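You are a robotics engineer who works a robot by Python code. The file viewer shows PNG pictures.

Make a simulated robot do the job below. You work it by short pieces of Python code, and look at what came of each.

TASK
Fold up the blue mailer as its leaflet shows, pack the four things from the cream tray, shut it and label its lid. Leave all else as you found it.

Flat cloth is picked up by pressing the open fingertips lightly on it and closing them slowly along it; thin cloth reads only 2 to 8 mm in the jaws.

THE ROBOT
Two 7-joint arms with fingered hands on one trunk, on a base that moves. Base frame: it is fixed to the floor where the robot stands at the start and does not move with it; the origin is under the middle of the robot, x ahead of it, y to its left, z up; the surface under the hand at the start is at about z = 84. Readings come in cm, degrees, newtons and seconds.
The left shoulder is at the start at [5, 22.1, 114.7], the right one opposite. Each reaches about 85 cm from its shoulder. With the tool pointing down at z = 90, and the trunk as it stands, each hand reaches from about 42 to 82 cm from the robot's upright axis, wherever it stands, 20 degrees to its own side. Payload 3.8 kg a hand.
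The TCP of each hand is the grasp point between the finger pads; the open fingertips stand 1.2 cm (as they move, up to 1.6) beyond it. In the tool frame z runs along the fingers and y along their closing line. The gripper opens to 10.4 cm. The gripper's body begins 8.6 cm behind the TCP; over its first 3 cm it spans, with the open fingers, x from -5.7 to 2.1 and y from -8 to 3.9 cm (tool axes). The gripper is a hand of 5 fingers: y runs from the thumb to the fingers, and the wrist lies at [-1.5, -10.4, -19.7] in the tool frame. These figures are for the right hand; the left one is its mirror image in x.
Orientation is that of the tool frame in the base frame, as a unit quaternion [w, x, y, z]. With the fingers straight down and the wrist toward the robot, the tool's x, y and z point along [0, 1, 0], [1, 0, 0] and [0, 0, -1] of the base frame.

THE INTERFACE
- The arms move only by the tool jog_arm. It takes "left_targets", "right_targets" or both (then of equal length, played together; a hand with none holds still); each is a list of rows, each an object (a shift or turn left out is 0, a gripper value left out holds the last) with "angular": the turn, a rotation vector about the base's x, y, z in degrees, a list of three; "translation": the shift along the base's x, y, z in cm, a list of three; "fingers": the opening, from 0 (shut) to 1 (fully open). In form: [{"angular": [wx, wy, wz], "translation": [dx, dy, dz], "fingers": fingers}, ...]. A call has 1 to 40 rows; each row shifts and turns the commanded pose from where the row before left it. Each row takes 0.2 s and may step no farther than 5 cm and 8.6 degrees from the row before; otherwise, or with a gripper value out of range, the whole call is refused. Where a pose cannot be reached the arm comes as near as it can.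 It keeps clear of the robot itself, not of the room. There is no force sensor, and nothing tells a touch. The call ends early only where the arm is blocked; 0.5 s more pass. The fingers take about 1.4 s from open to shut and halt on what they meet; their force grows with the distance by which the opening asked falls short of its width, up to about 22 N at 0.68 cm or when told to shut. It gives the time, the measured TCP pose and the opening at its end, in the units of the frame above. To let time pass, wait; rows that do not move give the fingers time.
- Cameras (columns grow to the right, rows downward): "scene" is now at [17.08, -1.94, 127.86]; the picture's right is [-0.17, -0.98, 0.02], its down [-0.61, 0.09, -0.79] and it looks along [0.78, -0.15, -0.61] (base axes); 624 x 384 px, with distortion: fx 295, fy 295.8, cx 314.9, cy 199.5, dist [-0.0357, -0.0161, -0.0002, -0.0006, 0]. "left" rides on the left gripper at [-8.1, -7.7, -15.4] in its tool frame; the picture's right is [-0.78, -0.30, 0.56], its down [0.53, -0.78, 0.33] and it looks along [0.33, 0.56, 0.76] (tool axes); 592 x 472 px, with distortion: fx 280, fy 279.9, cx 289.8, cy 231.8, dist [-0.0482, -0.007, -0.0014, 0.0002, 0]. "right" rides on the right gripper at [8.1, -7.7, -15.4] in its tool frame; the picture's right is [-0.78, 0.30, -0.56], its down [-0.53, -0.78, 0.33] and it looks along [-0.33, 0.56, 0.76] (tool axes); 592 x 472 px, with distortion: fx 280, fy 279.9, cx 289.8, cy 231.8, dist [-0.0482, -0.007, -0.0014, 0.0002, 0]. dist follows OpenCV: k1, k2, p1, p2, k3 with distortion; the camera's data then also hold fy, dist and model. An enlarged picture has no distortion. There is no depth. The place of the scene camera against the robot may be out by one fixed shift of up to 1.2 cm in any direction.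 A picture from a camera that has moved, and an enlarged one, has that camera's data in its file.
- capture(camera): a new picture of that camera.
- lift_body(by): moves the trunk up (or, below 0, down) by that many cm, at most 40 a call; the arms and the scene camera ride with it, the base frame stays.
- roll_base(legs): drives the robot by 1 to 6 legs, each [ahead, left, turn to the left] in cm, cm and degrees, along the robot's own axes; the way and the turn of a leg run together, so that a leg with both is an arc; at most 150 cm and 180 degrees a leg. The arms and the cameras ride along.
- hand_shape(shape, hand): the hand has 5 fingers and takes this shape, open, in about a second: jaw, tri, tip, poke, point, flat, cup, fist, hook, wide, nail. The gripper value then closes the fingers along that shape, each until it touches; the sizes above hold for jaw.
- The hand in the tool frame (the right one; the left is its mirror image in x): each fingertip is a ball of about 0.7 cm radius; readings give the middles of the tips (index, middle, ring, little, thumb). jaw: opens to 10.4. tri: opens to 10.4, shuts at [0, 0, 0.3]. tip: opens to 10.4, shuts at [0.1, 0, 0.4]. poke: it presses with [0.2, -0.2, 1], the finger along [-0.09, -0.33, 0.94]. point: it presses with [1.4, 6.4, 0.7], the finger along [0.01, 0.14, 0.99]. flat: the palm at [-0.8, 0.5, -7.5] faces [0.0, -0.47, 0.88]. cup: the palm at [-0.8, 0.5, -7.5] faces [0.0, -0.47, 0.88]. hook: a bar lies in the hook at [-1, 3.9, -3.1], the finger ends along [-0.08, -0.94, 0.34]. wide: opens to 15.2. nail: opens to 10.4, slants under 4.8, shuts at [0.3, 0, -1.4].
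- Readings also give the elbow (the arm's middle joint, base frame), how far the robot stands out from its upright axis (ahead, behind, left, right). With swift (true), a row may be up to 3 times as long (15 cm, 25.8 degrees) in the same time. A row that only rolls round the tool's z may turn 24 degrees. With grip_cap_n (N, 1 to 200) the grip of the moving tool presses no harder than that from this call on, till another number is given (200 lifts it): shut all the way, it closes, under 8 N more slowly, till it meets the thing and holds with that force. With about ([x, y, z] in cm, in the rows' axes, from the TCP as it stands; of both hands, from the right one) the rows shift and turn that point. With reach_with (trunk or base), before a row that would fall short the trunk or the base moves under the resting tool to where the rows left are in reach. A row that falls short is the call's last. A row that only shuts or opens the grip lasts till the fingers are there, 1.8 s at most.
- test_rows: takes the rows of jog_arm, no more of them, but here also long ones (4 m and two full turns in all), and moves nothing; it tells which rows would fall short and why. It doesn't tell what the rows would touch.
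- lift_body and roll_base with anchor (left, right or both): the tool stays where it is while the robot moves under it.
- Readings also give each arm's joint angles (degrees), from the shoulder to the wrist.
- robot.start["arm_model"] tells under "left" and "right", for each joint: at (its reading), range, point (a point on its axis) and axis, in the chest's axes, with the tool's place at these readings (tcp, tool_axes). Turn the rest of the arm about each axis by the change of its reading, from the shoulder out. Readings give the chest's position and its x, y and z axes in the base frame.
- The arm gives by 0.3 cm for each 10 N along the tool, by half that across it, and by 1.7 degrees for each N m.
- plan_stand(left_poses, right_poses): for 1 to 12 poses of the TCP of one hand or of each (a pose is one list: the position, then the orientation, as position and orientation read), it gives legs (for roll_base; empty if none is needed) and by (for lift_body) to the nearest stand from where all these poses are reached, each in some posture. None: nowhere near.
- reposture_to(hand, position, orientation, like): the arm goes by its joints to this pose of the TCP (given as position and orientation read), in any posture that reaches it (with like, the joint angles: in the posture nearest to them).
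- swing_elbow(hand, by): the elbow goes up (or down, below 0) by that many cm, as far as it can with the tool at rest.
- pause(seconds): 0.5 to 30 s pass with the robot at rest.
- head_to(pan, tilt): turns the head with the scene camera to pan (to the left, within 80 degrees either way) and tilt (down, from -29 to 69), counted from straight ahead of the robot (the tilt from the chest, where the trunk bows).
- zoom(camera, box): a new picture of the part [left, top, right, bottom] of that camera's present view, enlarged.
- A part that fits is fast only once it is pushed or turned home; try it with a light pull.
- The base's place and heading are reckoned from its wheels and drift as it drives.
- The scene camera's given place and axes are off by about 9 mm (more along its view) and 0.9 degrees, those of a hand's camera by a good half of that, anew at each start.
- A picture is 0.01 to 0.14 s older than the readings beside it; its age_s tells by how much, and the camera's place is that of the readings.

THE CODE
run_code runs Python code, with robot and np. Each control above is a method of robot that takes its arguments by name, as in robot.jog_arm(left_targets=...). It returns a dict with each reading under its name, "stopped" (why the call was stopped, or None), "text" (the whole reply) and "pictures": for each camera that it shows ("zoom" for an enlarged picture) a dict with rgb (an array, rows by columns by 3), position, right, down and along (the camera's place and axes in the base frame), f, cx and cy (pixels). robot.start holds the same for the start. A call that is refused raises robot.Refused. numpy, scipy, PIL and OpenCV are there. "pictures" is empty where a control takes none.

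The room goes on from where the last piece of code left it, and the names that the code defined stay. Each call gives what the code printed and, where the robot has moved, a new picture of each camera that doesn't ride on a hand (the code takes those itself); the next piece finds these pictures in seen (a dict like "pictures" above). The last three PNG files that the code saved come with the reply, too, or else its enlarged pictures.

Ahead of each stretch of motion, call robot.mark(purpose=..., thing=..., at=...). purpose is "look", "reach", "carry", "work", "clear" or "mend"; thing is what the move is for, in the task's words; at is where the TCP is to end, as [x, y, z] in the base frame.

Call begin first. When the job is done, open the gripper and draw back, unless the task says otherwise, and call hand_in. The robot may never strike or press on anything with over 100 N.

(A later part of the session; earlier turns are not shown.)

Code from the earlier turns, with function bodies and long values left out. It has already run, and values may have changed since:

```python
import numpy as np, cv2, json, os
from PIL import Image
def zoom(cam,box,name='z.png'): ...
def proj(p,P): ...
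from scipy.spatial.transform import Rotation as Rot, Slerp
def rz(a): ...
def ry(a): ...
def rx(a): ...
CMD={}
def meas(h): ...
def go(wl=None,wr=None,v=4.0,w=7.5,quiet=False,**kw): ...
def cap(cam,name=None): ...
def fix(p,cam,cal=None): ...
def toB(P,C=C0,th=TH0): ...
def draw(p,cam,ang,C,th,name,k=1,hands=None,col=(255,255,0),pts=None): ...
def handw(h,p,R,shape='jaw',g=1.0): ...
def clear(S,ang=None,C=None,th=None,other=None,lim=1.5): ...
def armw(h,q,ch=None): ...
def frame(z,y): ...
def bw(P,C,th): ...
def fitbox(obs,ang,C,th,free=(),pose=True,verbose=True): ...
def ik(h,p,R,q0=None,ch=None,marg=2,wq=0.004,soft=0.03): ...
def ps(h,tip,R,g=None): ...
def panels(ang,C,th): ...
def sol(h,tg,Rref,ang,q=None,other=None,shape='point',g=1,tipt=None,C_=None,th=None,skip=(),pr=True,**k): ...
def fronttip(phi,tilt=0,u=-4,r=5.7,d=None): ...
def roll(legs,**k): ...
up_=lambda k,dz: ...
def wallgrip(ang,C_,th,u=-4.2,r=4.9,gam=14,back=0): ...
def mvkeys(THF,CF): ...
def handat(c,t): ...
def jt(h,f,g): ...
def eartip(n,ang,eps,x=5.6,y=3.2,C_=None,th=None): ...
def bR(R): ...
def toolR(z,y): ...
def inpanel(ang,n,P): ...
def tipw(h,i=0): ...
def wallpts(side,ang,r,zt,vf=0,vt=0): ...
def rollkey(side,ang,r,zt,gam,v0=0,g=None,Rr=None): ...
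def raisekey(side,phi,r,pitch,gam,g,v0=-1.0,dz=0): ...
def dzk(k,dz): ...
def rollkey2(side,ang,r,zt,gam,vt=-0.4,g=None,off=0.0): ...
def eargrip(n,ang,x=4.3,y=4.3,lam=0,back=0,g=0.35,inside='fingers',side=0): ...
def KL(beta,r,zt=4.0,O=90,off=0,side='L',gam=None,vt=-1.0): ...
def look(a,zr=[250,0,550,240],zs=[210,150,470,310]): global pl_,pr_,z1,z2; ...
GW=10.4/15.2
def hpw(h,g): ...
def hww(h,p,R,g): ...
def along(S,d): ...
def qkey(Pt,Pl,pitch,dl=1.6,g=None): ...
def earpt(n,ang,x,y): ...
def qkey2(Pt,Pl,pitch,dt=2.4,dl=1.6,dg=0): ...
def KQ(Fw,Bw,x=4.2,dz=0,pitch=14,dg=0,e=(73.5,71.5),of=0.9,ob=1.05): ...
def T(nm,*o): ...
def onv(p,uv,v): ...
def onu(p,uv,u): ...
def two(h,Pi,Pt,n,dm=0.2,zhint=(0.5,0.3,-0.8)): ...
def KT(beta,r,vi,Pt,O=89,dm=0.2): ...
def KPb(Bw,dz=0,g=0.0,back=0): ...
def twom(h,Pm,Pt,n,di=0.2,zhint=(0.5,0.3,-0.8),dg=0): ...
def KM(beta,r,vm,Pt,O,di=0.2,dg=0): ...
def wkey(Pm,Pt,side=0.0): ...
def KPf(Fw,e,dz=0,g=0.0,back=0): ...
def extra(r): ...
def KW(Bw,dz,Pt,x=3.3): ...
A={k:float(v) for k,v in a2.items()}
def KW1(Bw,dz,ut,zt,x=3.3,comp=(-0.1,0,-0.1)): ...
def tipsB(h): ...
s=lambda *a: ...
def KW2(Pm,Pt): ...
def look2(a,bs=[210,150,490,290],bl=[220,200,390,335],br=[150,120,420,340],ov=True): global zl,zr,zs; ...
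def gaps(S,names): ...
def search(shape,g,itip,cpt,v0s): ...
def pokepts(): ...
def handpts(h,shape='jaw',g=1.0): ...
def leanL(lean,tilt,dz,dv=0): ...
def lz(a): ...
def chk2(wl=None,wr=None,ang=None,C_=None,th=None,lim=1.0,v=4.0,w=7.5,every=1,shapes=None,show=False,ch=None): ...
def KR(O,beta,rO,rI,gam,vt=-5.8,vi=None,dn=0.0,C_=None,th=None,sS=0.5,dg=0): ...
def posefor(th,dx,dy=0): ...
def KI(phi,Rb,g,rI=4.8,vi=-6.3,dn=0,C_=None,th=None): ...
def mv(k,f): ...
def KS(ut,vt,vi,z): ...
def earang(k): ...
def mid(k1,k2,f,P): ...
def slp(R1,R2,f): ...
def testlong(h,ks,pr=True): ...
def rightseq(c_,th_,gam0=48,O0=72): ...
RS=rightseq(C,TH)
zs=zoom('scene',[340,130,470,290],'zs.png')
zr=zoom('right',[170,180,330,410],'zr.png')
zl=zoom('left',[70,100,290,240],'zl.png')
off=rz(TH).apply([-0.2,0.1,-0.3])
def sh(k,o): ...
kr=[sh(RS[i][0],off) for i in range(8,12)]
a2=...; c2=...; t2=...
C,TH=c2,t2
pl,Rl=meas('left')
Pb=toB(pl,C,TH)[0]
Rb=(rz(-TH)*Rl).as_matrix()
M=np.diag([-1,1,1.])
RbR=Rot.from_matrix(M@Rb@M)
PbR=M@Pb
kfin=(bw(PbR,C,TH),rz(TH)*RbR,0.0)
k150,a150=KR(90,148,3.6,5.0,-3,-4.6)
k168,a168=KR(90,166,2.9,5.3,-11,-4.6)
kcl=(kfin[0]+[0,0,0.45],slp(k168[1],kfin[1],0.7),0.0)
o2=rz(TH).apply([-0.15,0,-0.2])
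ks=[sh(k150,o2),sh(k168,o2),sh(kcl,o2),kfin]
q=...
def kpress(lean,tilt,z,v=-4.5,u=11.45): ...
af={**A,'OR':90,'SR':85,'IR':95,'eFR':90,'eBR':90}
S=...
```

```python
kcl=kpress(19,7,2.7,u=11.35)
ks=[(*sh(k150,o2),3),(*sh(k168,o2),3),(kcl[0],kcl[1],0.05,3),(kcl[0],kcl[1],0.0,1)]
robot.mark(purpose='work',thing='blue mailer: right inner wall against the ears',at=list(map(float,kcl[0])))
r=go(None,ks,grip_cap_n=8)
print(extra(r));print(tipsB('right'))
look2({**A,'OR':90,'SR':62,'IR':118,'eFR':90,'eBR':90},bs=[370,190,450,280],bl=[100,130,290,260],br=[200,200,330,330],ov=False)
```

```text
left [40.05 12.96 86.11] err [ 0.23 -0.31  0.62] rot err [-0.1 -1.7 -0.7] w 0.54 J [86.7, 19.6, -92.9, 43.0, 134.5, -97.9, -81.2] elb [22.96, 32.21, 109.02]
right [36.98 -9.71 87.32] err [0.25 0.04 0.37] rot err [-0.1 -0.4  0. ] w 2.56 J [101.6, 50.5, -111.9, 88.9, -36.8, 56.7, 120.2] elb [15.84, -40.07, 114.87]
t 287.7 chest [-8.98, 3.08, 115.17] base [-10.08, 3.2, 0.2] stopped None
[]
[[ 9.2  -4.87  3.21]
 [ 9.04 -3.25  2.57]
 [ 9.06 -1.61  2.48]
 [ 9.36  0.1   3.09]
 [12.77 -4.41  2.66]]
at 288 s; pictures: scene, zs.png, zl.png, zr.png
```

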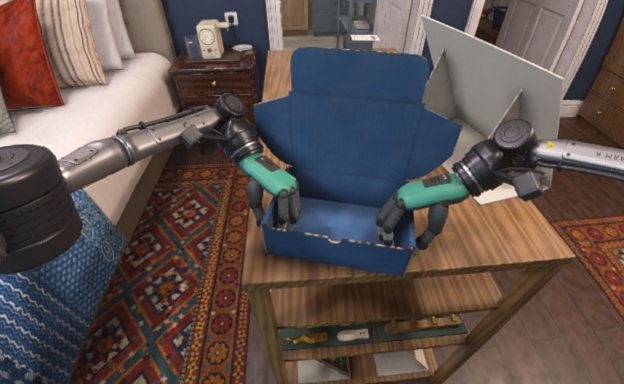

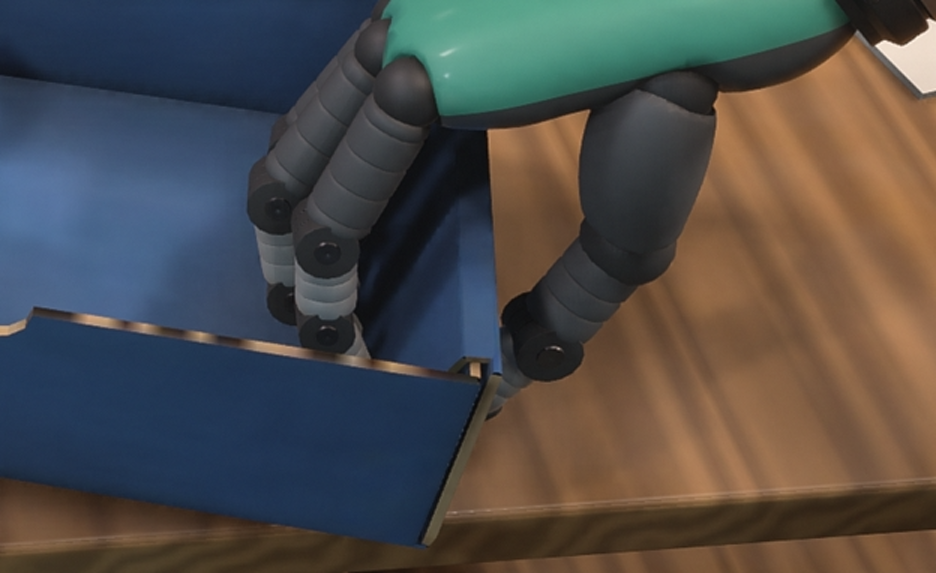

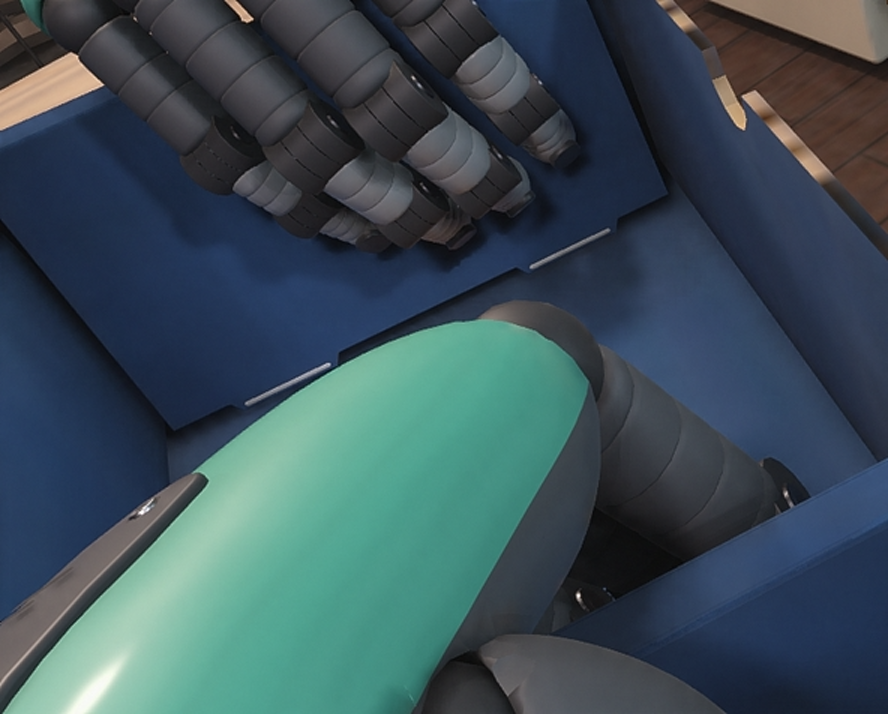

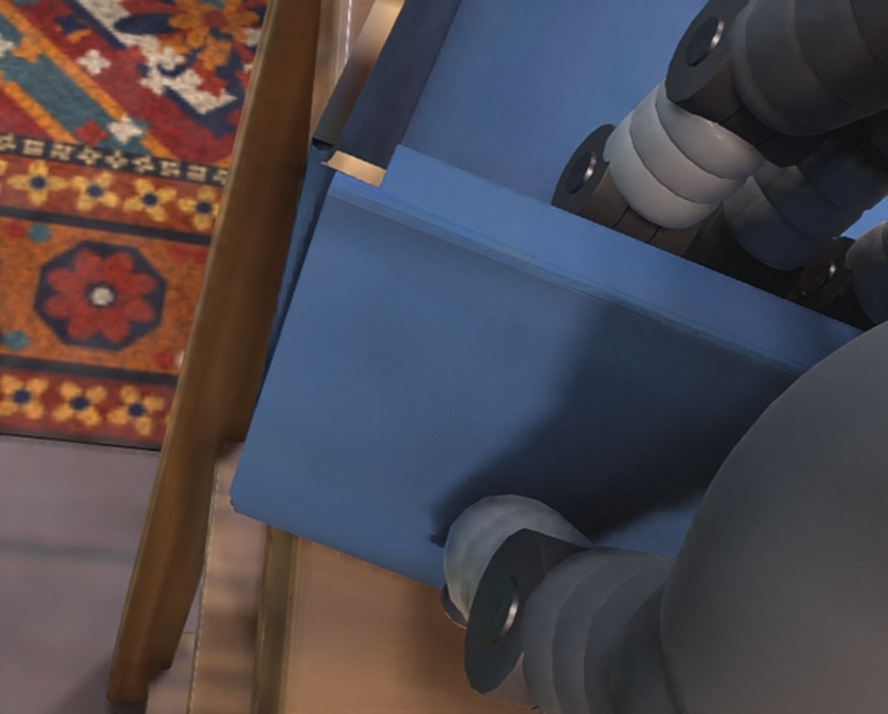

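```python
p,R,g=CMD['right']
r=go(None,[(p+[0,0,0.55],R,0.0,4)],grip_cap_n=12)
print(extra(r));print(tipsB('right'))
look2(A,bs=[370,190,450,280],bl=[100,130,290,260],br=[200,200,330,330],ov=False)
```

```text
left [40.06 12.94 86.11] err [ 0.24 -0.33  0.62] rot err [-0.2 -1.7 -0.6] w 0.54 J [86.7, 19.7, -92.8, 43.2, 134.6, -97.8, -81.1] elb [23.33, 32.51, 108.68]
right [36.95 -9.68 87.54] err [0.22 0.07 0.04] rot err [-0.4 -0.3  0.1] w 2.23 J [102.0, 50.6, -111.9, 89.2, -37.0, 56.9, 120.9] elb [15.9, -40.07, 114.69]
t 288.8 chest [-8.95, 3.06, 115.17] base [-10.08, 3.19, 0.2] stopped None
[]
[[ 9.26 -4.9   3.32]
 [ 9.24 -3.22  2.74]
 [ 9.03 -1.57  2.68]
 [ 9.33  0.07  3.29]
 [12.63 -4.36  3.02]]
at 289 s; pictures: scene, zs.png, zl.png, zr.png
```

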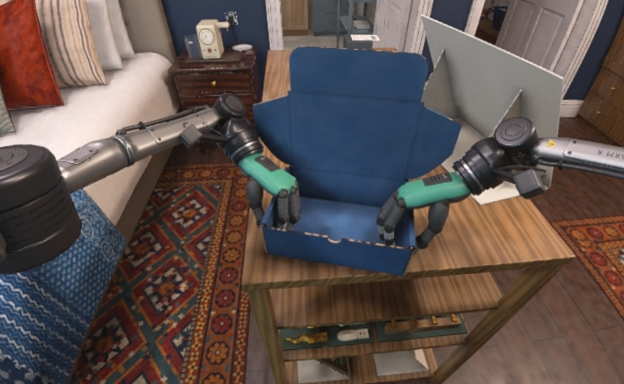

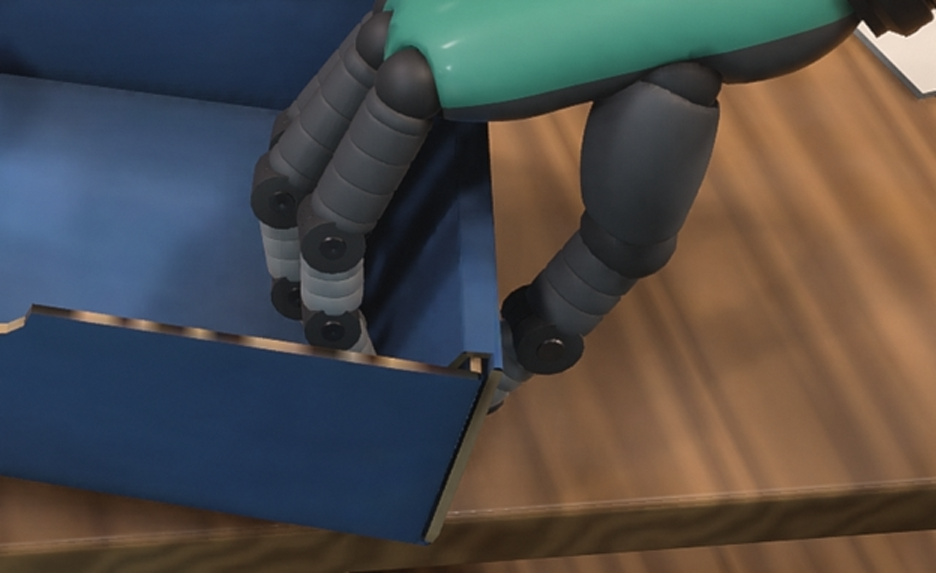

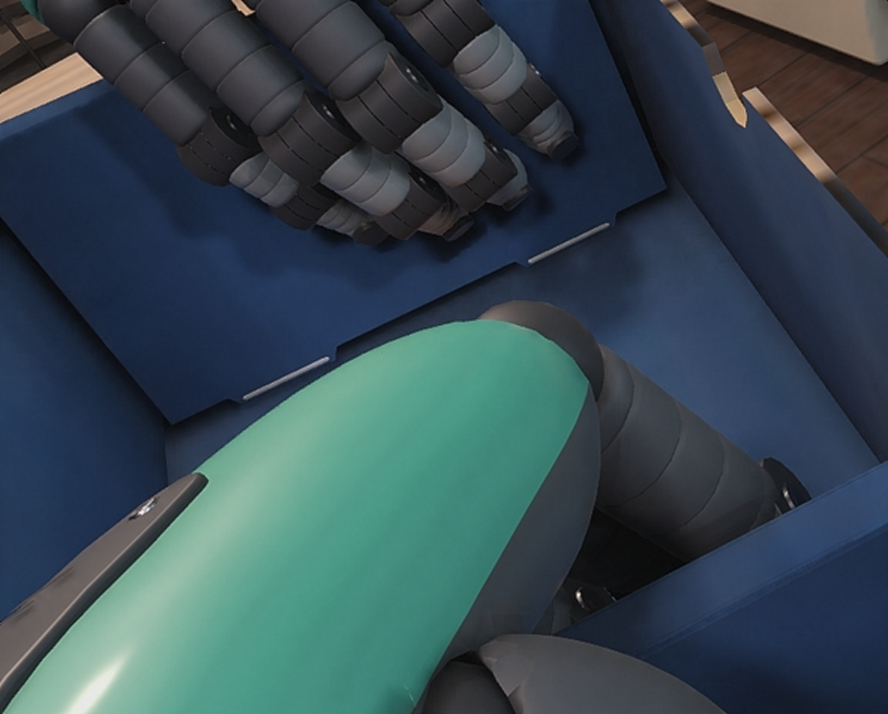

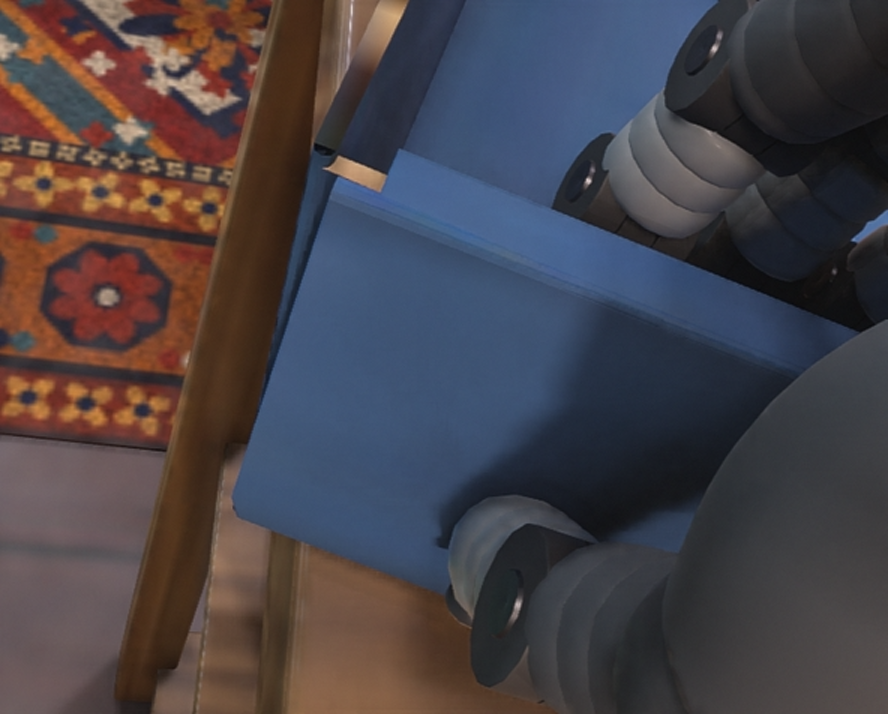

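```python
p,R,g=CMD['right'];Pt=bw([12.6,-4.4,3.0],C,TH);D=rz(TH)*ry(6)*rz(-TH)
r=go(None,[(Pt+D.apply(p-Pt)-[0,0,0.1],D*R,0.0,5)],grip_cap_n=22)
print(extra(r));print(tipsB('right'))
look2(A,bs=[370,190,450,280],bl=[100,130,290,260],br=[200,200,330,330],ov=False)
```

```text
left [40.07 12.98 86.12] err [ 0.25 -0.29  0.63] rot err [-0.3 -1.7 -0.5] w 0.54 J [86.7, 19.9, -92.8, 43.1, 134.6, -97.8, -81.2] elb [23.33, 32.51, 108.68]
right [ 36.79 -10.04  87.71] err [ 0.06 -0.26  0.18] rot err [-0.4 -0.1 -0. ] w 1.41 J [98.2, 53.1, -108.9, 88.5, -32.5, 57.5, 114.4] elb [14.9, -40.9, 113.68]
t 290.3 chest [-8.95, 2.98, 115.22] base [-10.08, 3.19, 0.2] stopped None
[]
[[10.62 -5.05  3.65]
 [10.64 -3.4   3.09]
 [10.3  -1.73  2.95]
 [10.14  0.14  3.62]
 [12.46 -4.47  3.13]]
at 290 s; pictures: scene, zs.png, zl.png, zr.png
```

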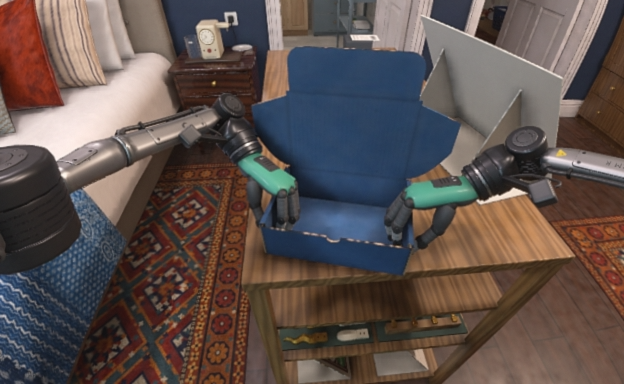

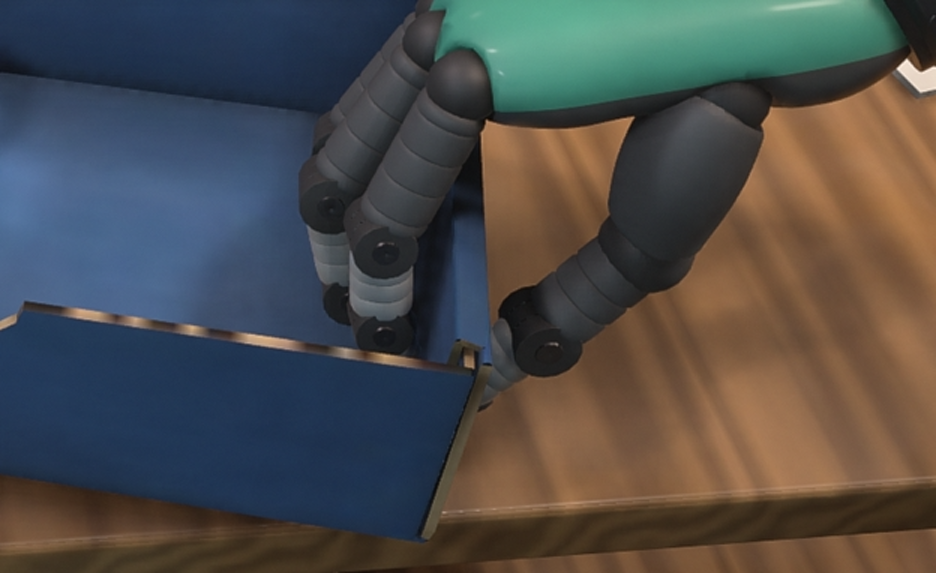

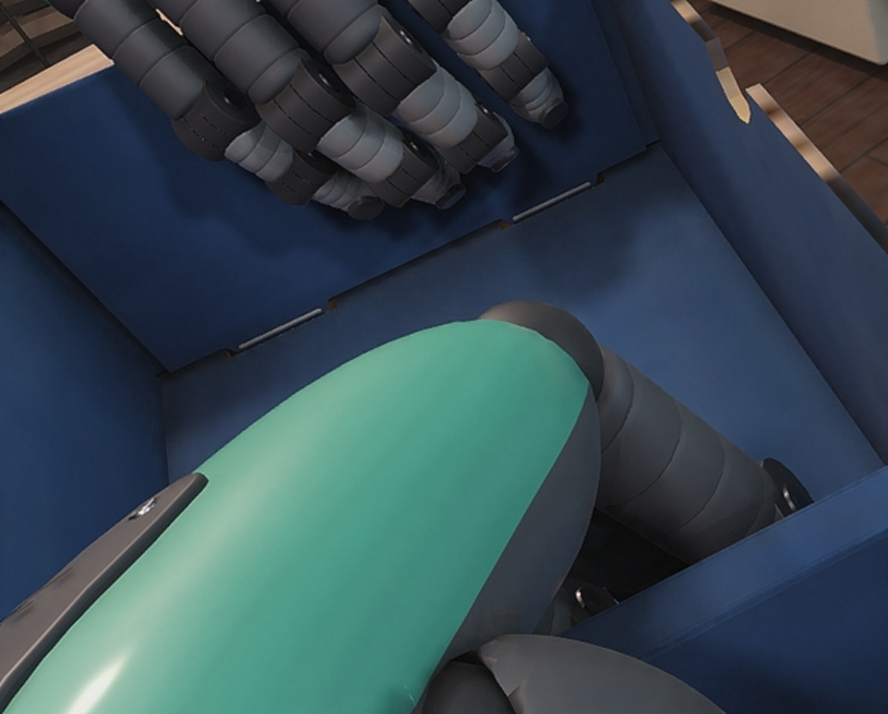

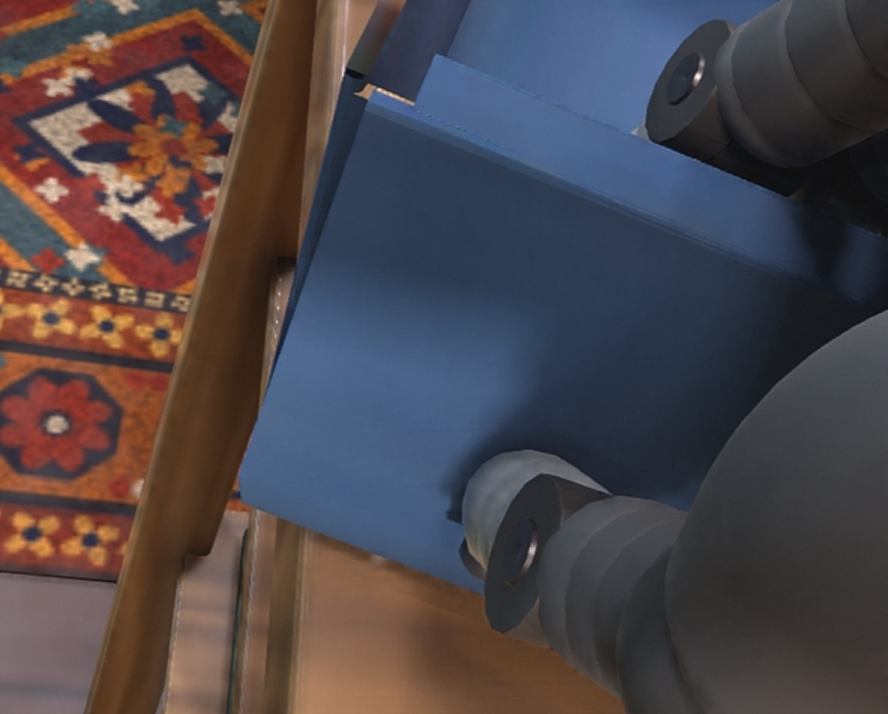

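```python
k1=kpress(23,8,2.4,u=11.45);k2=kpress(27,7,1.15,u=11.45)
robot.mark(purpose='work',thing='blue mailer: press right inner wall down into its slots',at=list(map(float,k2[0])))
r=go(None,[(*k1,4),(*k2,5)],grip_cap_n=7)
print(extra(r));print(tipsB('right'))
look2(A,bs=[370,190,450,280],bl=[120,160,280,240],br=[200,180,330,310],ov=False)
```

```text
left [40.02 12.96 86.12] err [ 0.2  -0.31  0.63] rot err [-0.  -1.7 -0.5] w 0.54 J [86.7, 19.3, -92.9, 42.2, 134.5, -98.1, -81.3] elb [22.97, 31.72, 108.72]
right [37.01 -9.93 86.61] err [ 0.29 -0.09  1.21] rot err [-0.2 -3.   0.1] w 1.14 J [98.4, 47.6, -110.8, 82.3, -33.0, 62.1, 119.2] elb [16.55, -39.0, 113.66]
t 292.8 chest [-9.19, 2.97, 115.25] base [-10.08, 3.19, 0.2] stopped None
[]
[[10.4  -4.72  2.51]
 [10.37 -3.22  1.79]
 [10.26 -1.59  1.37]
 [ 9.81  0.33  1.98]
 [12.58 -4.43  2.05]]
at 293 s; pictures: scene, zs.png, zl.png, zr.png
```

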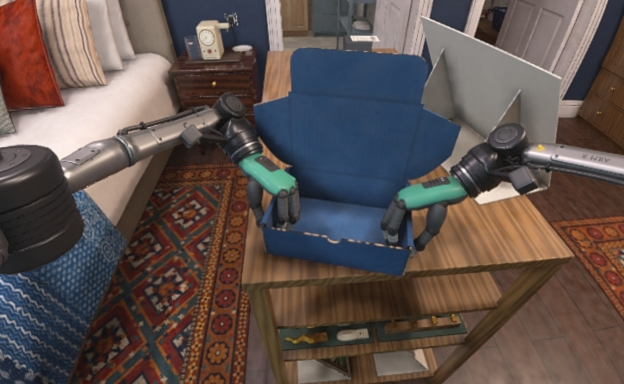

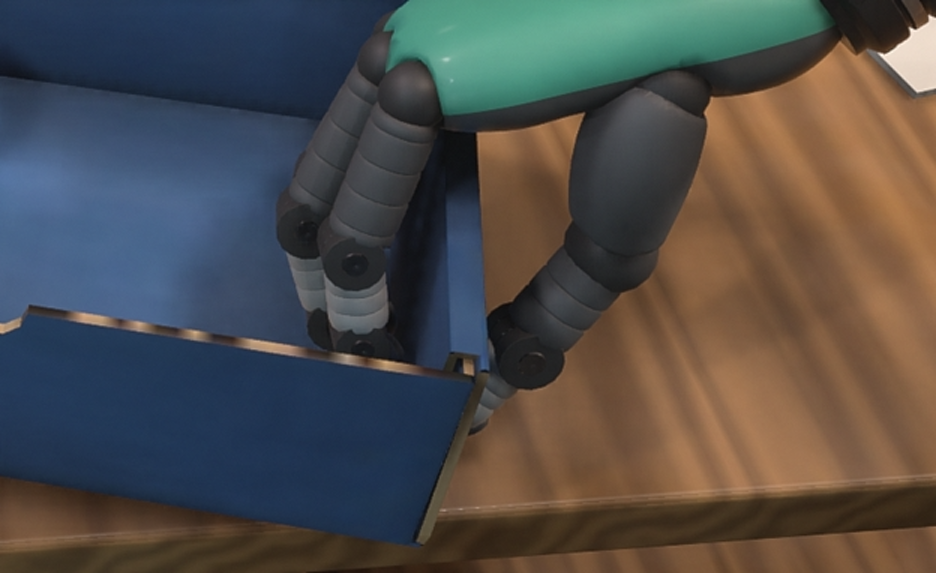

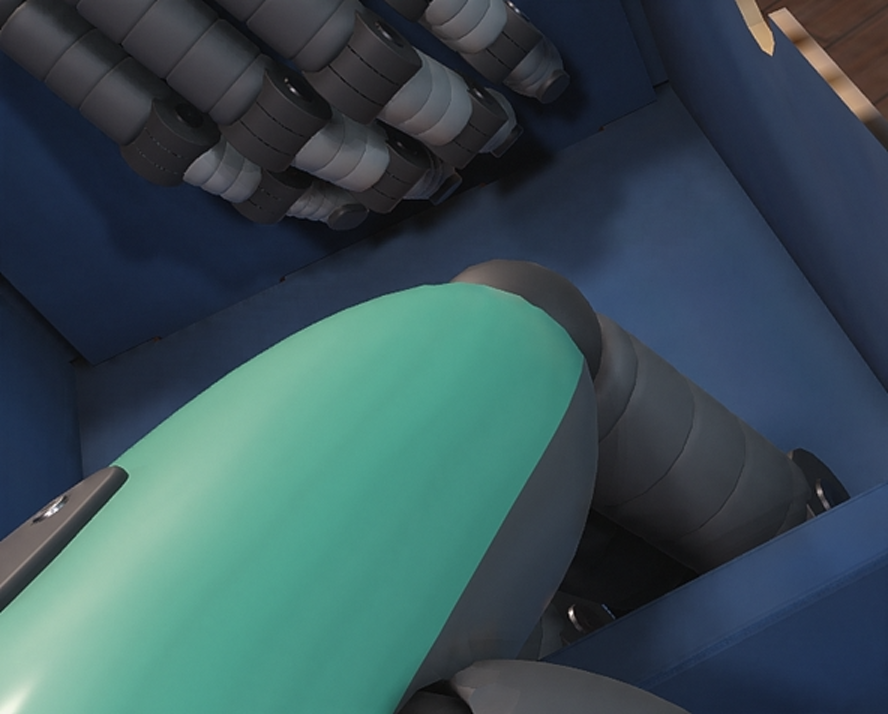

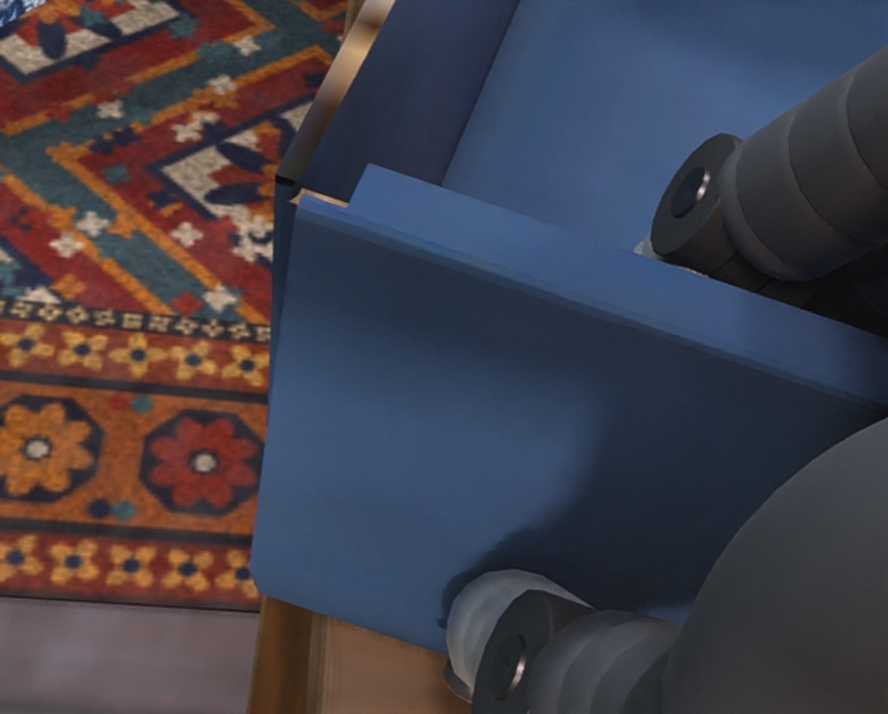

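```python
A.update(OR=90,SR=88,IR=92,eFR=90,eBR=90)
pr_=cap('right');draw(pr_,'right',None,C,TH,'r.png',k=1.5)
zs=zoom('scene',[250,185,320,260],'zs.png')
q=fix(pr_,'right');print(proj(q,[bw([-11,4,0],C,TH),bw([-11,-4,0],C,TH)]))
```

```text
[[387.18 160.85]
 [327.07 139.72]]
at 293 s; pictures: r.png, zs.png
```

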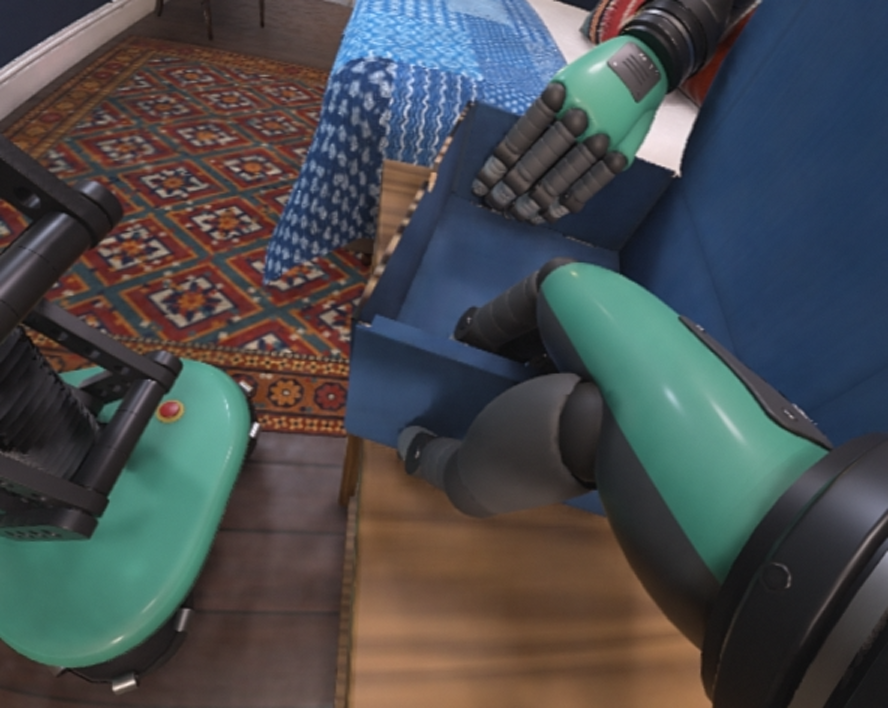

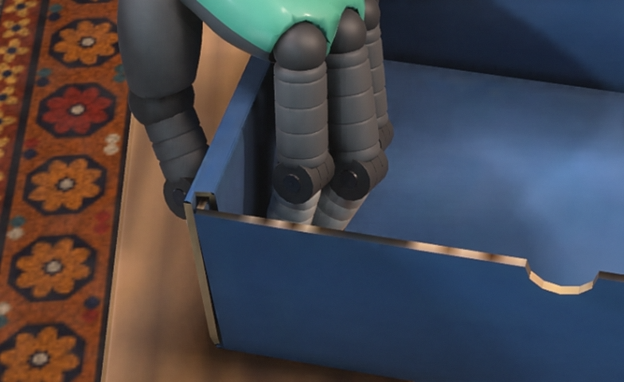

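```python
z1=zoom('right',[295,110,425,190],'z1.png');Image.fromarray(cv2.resize(np.ascontiguousarray(z1['rgb']),None,fx=1.5,fy=1.5,interpolation=cv2.INTER_CUBIC)).save('z1.png')
z2=zoom('right',[362,142,412,182],'z2.png');z3=zoom('right',[302,120,352,160],'z3.png')
```

```text
at 293 s; pictures: z1.png, z2.png, z3.png
```

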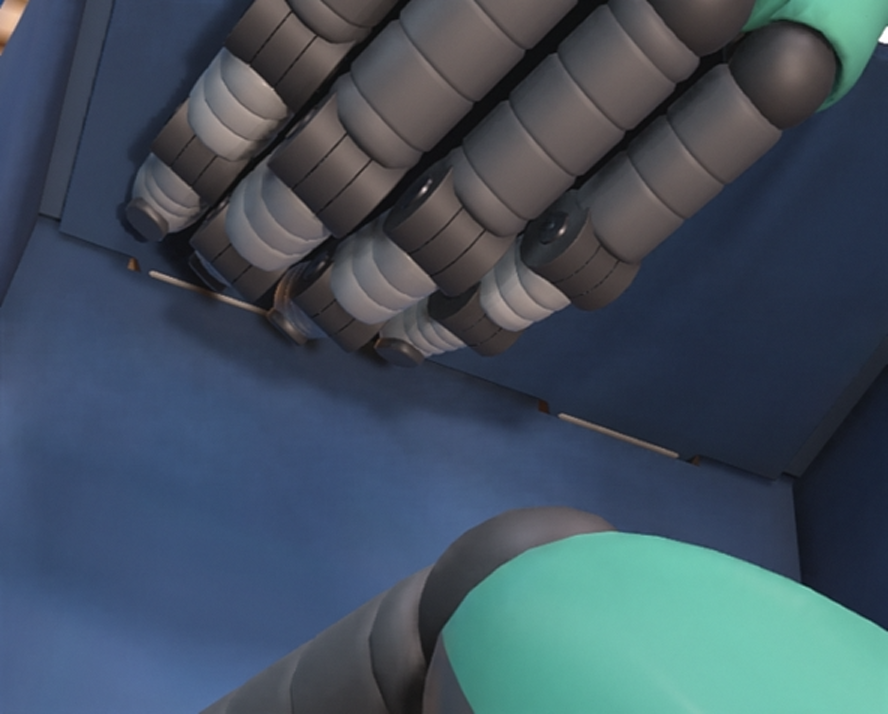

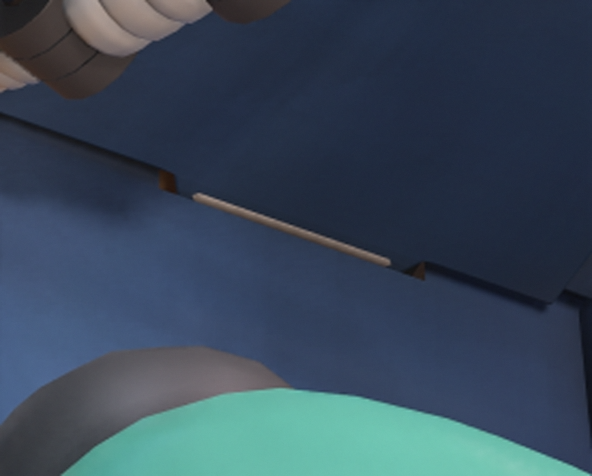

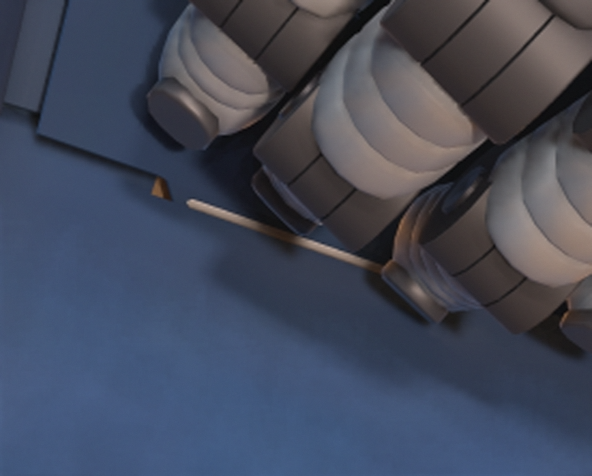

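```python
def kpressL(lean,tilt,z,v=-4.6,u=-11.55):
    return (bw([u,v,z],C,TH),rz(TH)*rx(-lean)*ry(-tilt)*frame([0,0,-1],[1,0,0]),0.0)
l1=kpressL(24,7,2.35);l2=kpressL(27.5,7,1.1)
testlong('left',[l1,l2])
print(ik('left',l2[0],l2[1]))
r1=kpress(25,7,1.85,u=11.45)
robot.mark(purpose='work',thing='blue mailer: press left inner wall down into its slots',at=list(map(float,l2[0])))
r=go([(*l1,5),(*l2,5)],[(*r1,5),None],grip_cap_n=7)
print(extra(r));print(tipsB('left'))
z1=zoom('right',[295,110,425,190],'z1.png');zl=zoom('left',[60,100,300,280],'zl.png')
```

```text
2 every row is in reach
(array([ 85.56,  25.34, -92.86,  49.84, 136.13, -88.43, -69.32]), np.float64(0.0015994719212383613), np.float64(0.00789664021242992))
left [40.43 12.64 86.41] err [ 0.25 -0.25  1.06] rot err [-0.3 -3.9 -1. ] w 0.81 J [87.4, 27.7, -93.5, 55.2, 135.7, -85.3, -69.7] elb [21.59, 36.05, 109.53]
right [36.8  -9.86 86.74] err [ 0.08 -0.02  0.64] rot err [ 0.  -0.8  0. ] w 0.83 J [98.3, 47.4, -110.9, 82.1, -33.2, 62.0, 119.4] elb [16.94, -38.6, 113.9]
t 295.2 chest [-9.27, 3.03, 115.42] base [-10.08, 3.2, 0.2] stopped None
[]
[[-10.78  -4.96   2.2 ]
 [-10.37  -3.34   1.6 ]
 [-10.65  -1.84   1.07]
 [-10.73   0.09   1.6 ]
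 [-12.7   -4.61   1.74]]
at 295 s; pictures: scene, z1.png, zl.png
```

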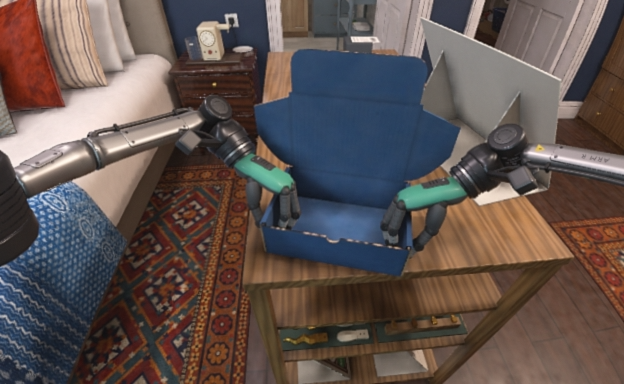

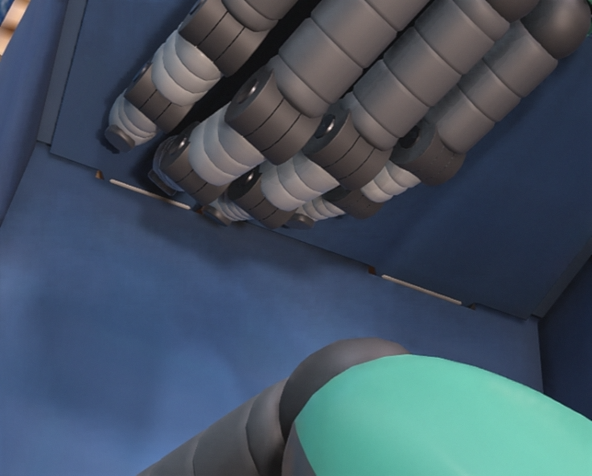

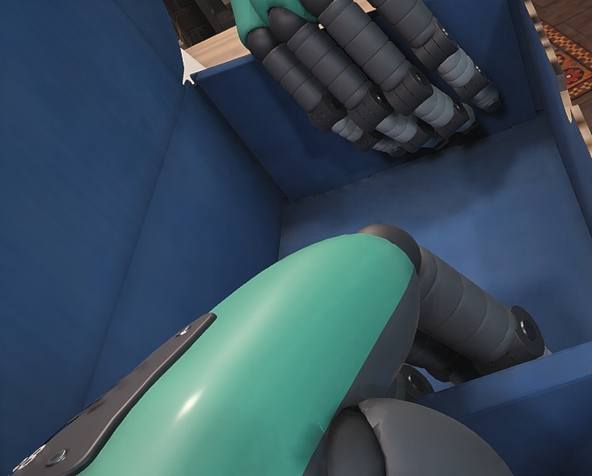

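```python
z2=zoom('right',[368,146,408,178],'z2.png');z3=zoom('scene',[250,215,276,231],'z3.png');z4=zoom('scene',[397,240,423,256],'z4.png')
im=np.hstack([z3['rgb'],z4['rgb']]);Image.fromarray(im).save('z34.png')
z5=zoom('left',[250,200,400,320],'z5.png');Image.fromarray(z2['rgb']).save('z2.png')
```

```text
at 295 s; pictures: z34.png, z5.png, z2.png
```

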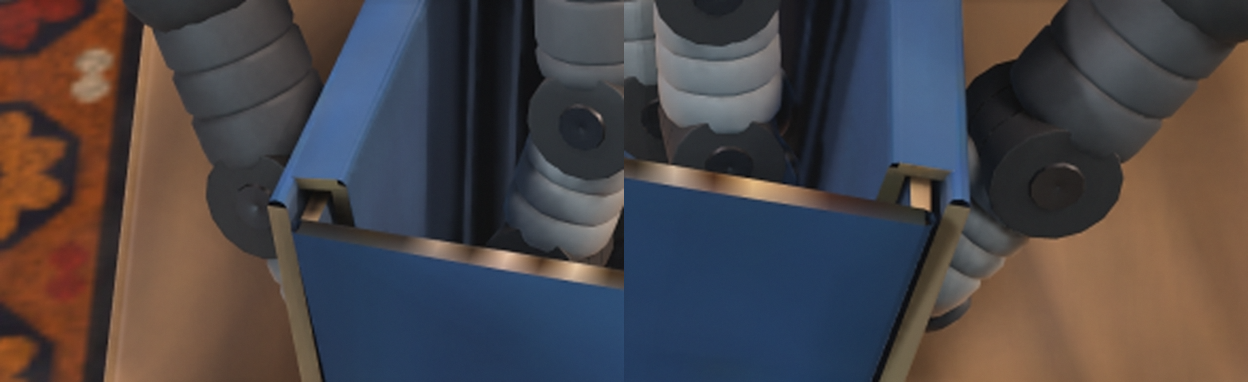

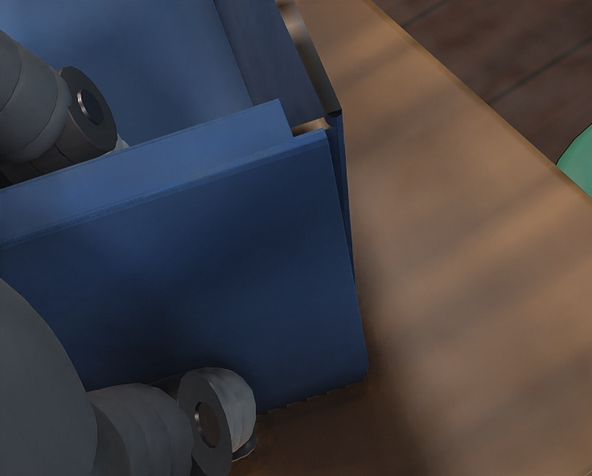

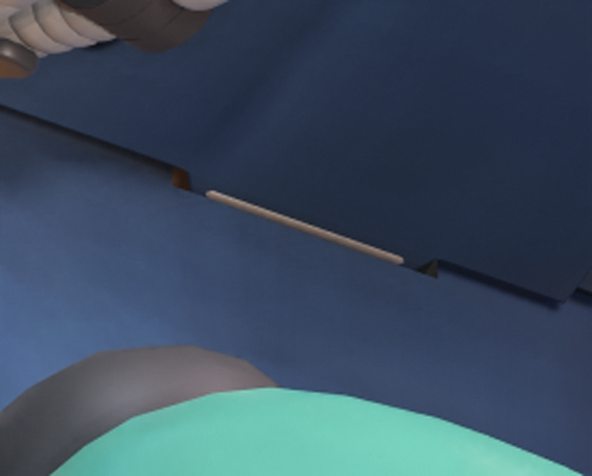

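```python
l3=kpressL(28.5,7,0.75)
r=go([(*l3,4)],None,grip_cap_n=16)
print(extra(r));print(tipsB('left'))
z1=zoom('right',[295,110,425,190],'z1.png');z3=zoom('scene',[250,215,276,231],'z3.png')
```

```text
left [40.48 12.54 86.37] err [ 0.3  -0.35  1.37] rot err [-0.5 -4.8 -1.5] w 0.59 J [87.3, 27.2, -93.5, 54.3, 135.5, -85.8, -70.2] elb [22.05, 35.86, 109.72]
right [36.77 -9.85 86.72] err [ 0.05 -0.01  0.62] rot err [ 0.  -0.9  0.1] w 1.09 J [98.3, 47.4, -110.9, 82.2, -33.3, 61.9, 119.4] elb [17.09, -38.62, 113.85]
t 296.2 chest [-9.32, 3.03, 115.41] base [-10.08, 3.2, 0.2] stopped None
[]
[[-10.69  -4.88   2.19]
 [-10.57  -3.29   1.62]
 [-10.62  -1.8    1.02]
 [-10.6    0.15   1.55]
 [-12.62  -4.54   1.8 ]]
at 296 s; pictures: scene, z1.png, z3.png
```

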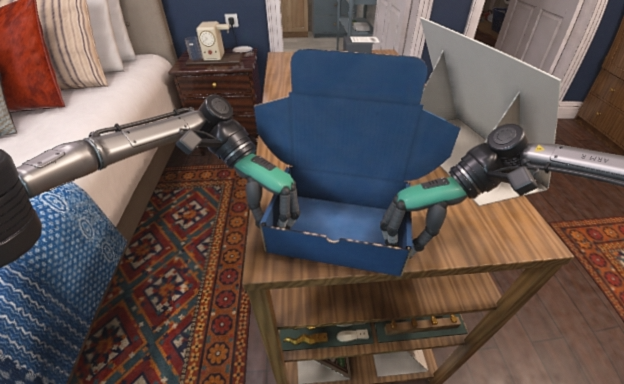

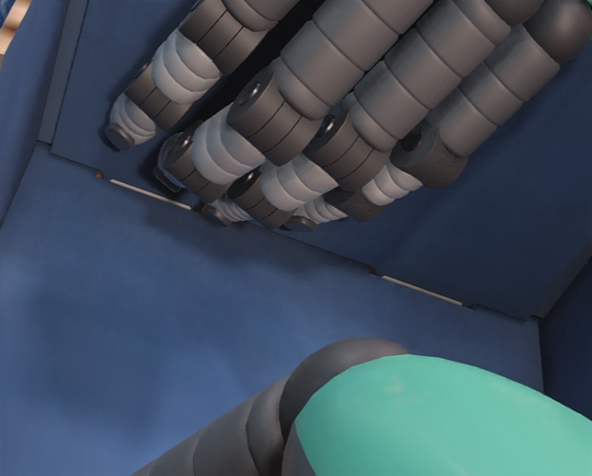

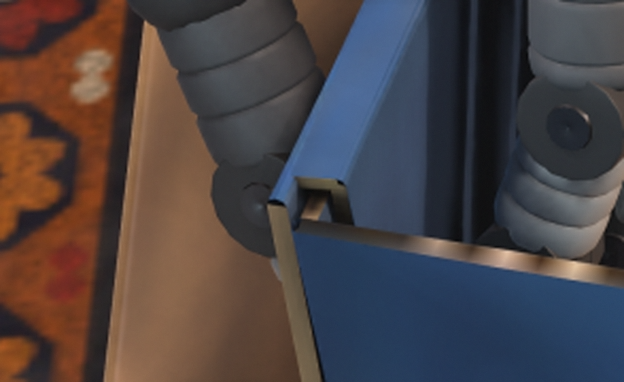

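```python
l4=kpressL(31,7,0.35)
r=go([(*l4,4)],None,grip_cap_n=9)
print(extra(r));print(tipsB('left'))
z1=zoom('right',[295,110,425,190],'z1.png');z3=zoom('scene',[250,215,276,231],'z3.png')
```

```text
left [40.53 12.56 86.39] err [ 0.35 -0.33  1.79] rot err [-0.7 -6.4 -1.8] w 0.72 J [87.1, 25.3, -93.4, 51.2, 135.7, -87.6, -70.7] elb [22.27, 34.87, 109.52]
right [36.85 -9.84 86.62] err [0.13 0.   0.52] rot err [ 0.  -0.9  0.1] w 1.1 J [98.3, 47.3, -110.9, 82.0, -33.2, 62.0, 119.4] elb [16.97, -38.71, 114.04]
t 297.4 chest [-9.36, 2.99, 115.38] base [-10.08, 3.19, 0.2] stopped None
[]
[[-10.72  -4.83   2.22]
 [-10.55  -3.26   1.62]
 [-10.69  -1.71   1.  ]
 [-10.6    0.18   1.5 ]
 [-12.74  -4.73   1.76]]
at 297 s; pictures: scene, z1.png, z3.png
```

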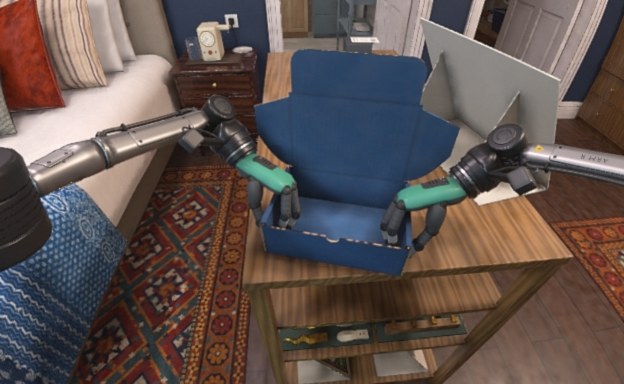

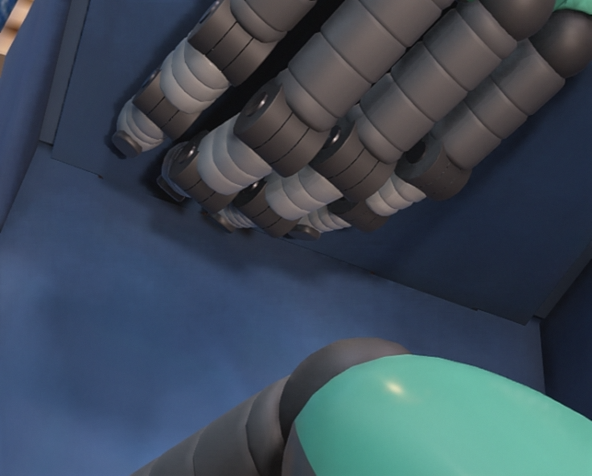

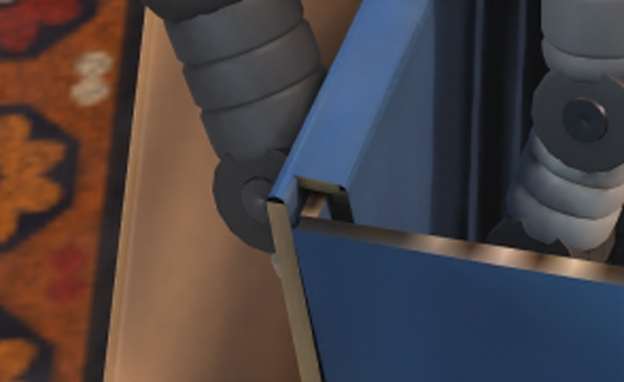

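```python
robot.mark(purpose='clear',thing='blue mailer: ease off both end walls',at=list(map(float,kpressL(20,7,3.3)[0])))
kl_=kpressL(20,7,3.3);kr_=kpress(20,7,3.3,u=11.45)
kl0=kpressL(23.5,7,2.3);kr0=kpress(23.5,7,2.45,u=11.45)
r=go([(*kl0,2),(kl0[0],kl0[1],0.2,2),(kl_[0],kl_[1],0.22,2)],[(*kr0,2),(kr0[0],kr0[1],0.2*GW,2),(kr_[0],kr_[1],0.22*GW,2)],grip_cap_n=200)
A.update(SL=90,IL=90,SR=90,IR=90,OL=90,OR=90)
z1=zoom('right',[280,90,440,200],'z1.png');zl=zoom('left',[110,110,300,240],'zl.png');zs=zoom('scene',[230,170,450,300],'zs.png');draw(zs,'scene',A,C,TH,'zs.png',k=1.5)
```

```text
left [40.26 12.85 87.6 ] err [ 0.08 -0.04  0.05] rot err [-0.  -0.2 -0.2] w 2.25 J [89.8, 33.2, -94.2, 64.4, 135.7, -80.3, -68.5] elb [20.69, 38.43, 110.8]
right [36.59 -9.96 87.68] err [-0.13 -0.12  0.13] rot err [-0.   0.1  0.1] w 2.57 J [101.5, 51.1, -111.3, 88.9, -36.6, 58.4, 121.2] elb [15.45, -40.16, 115.03]
t 300.5 chest [-8.68, 2.99, 115.22] base [-10.08, 3.19, 0.2] stopped None
at 301 s; pictures: scene, z1.png, zl.png, zs.png
```

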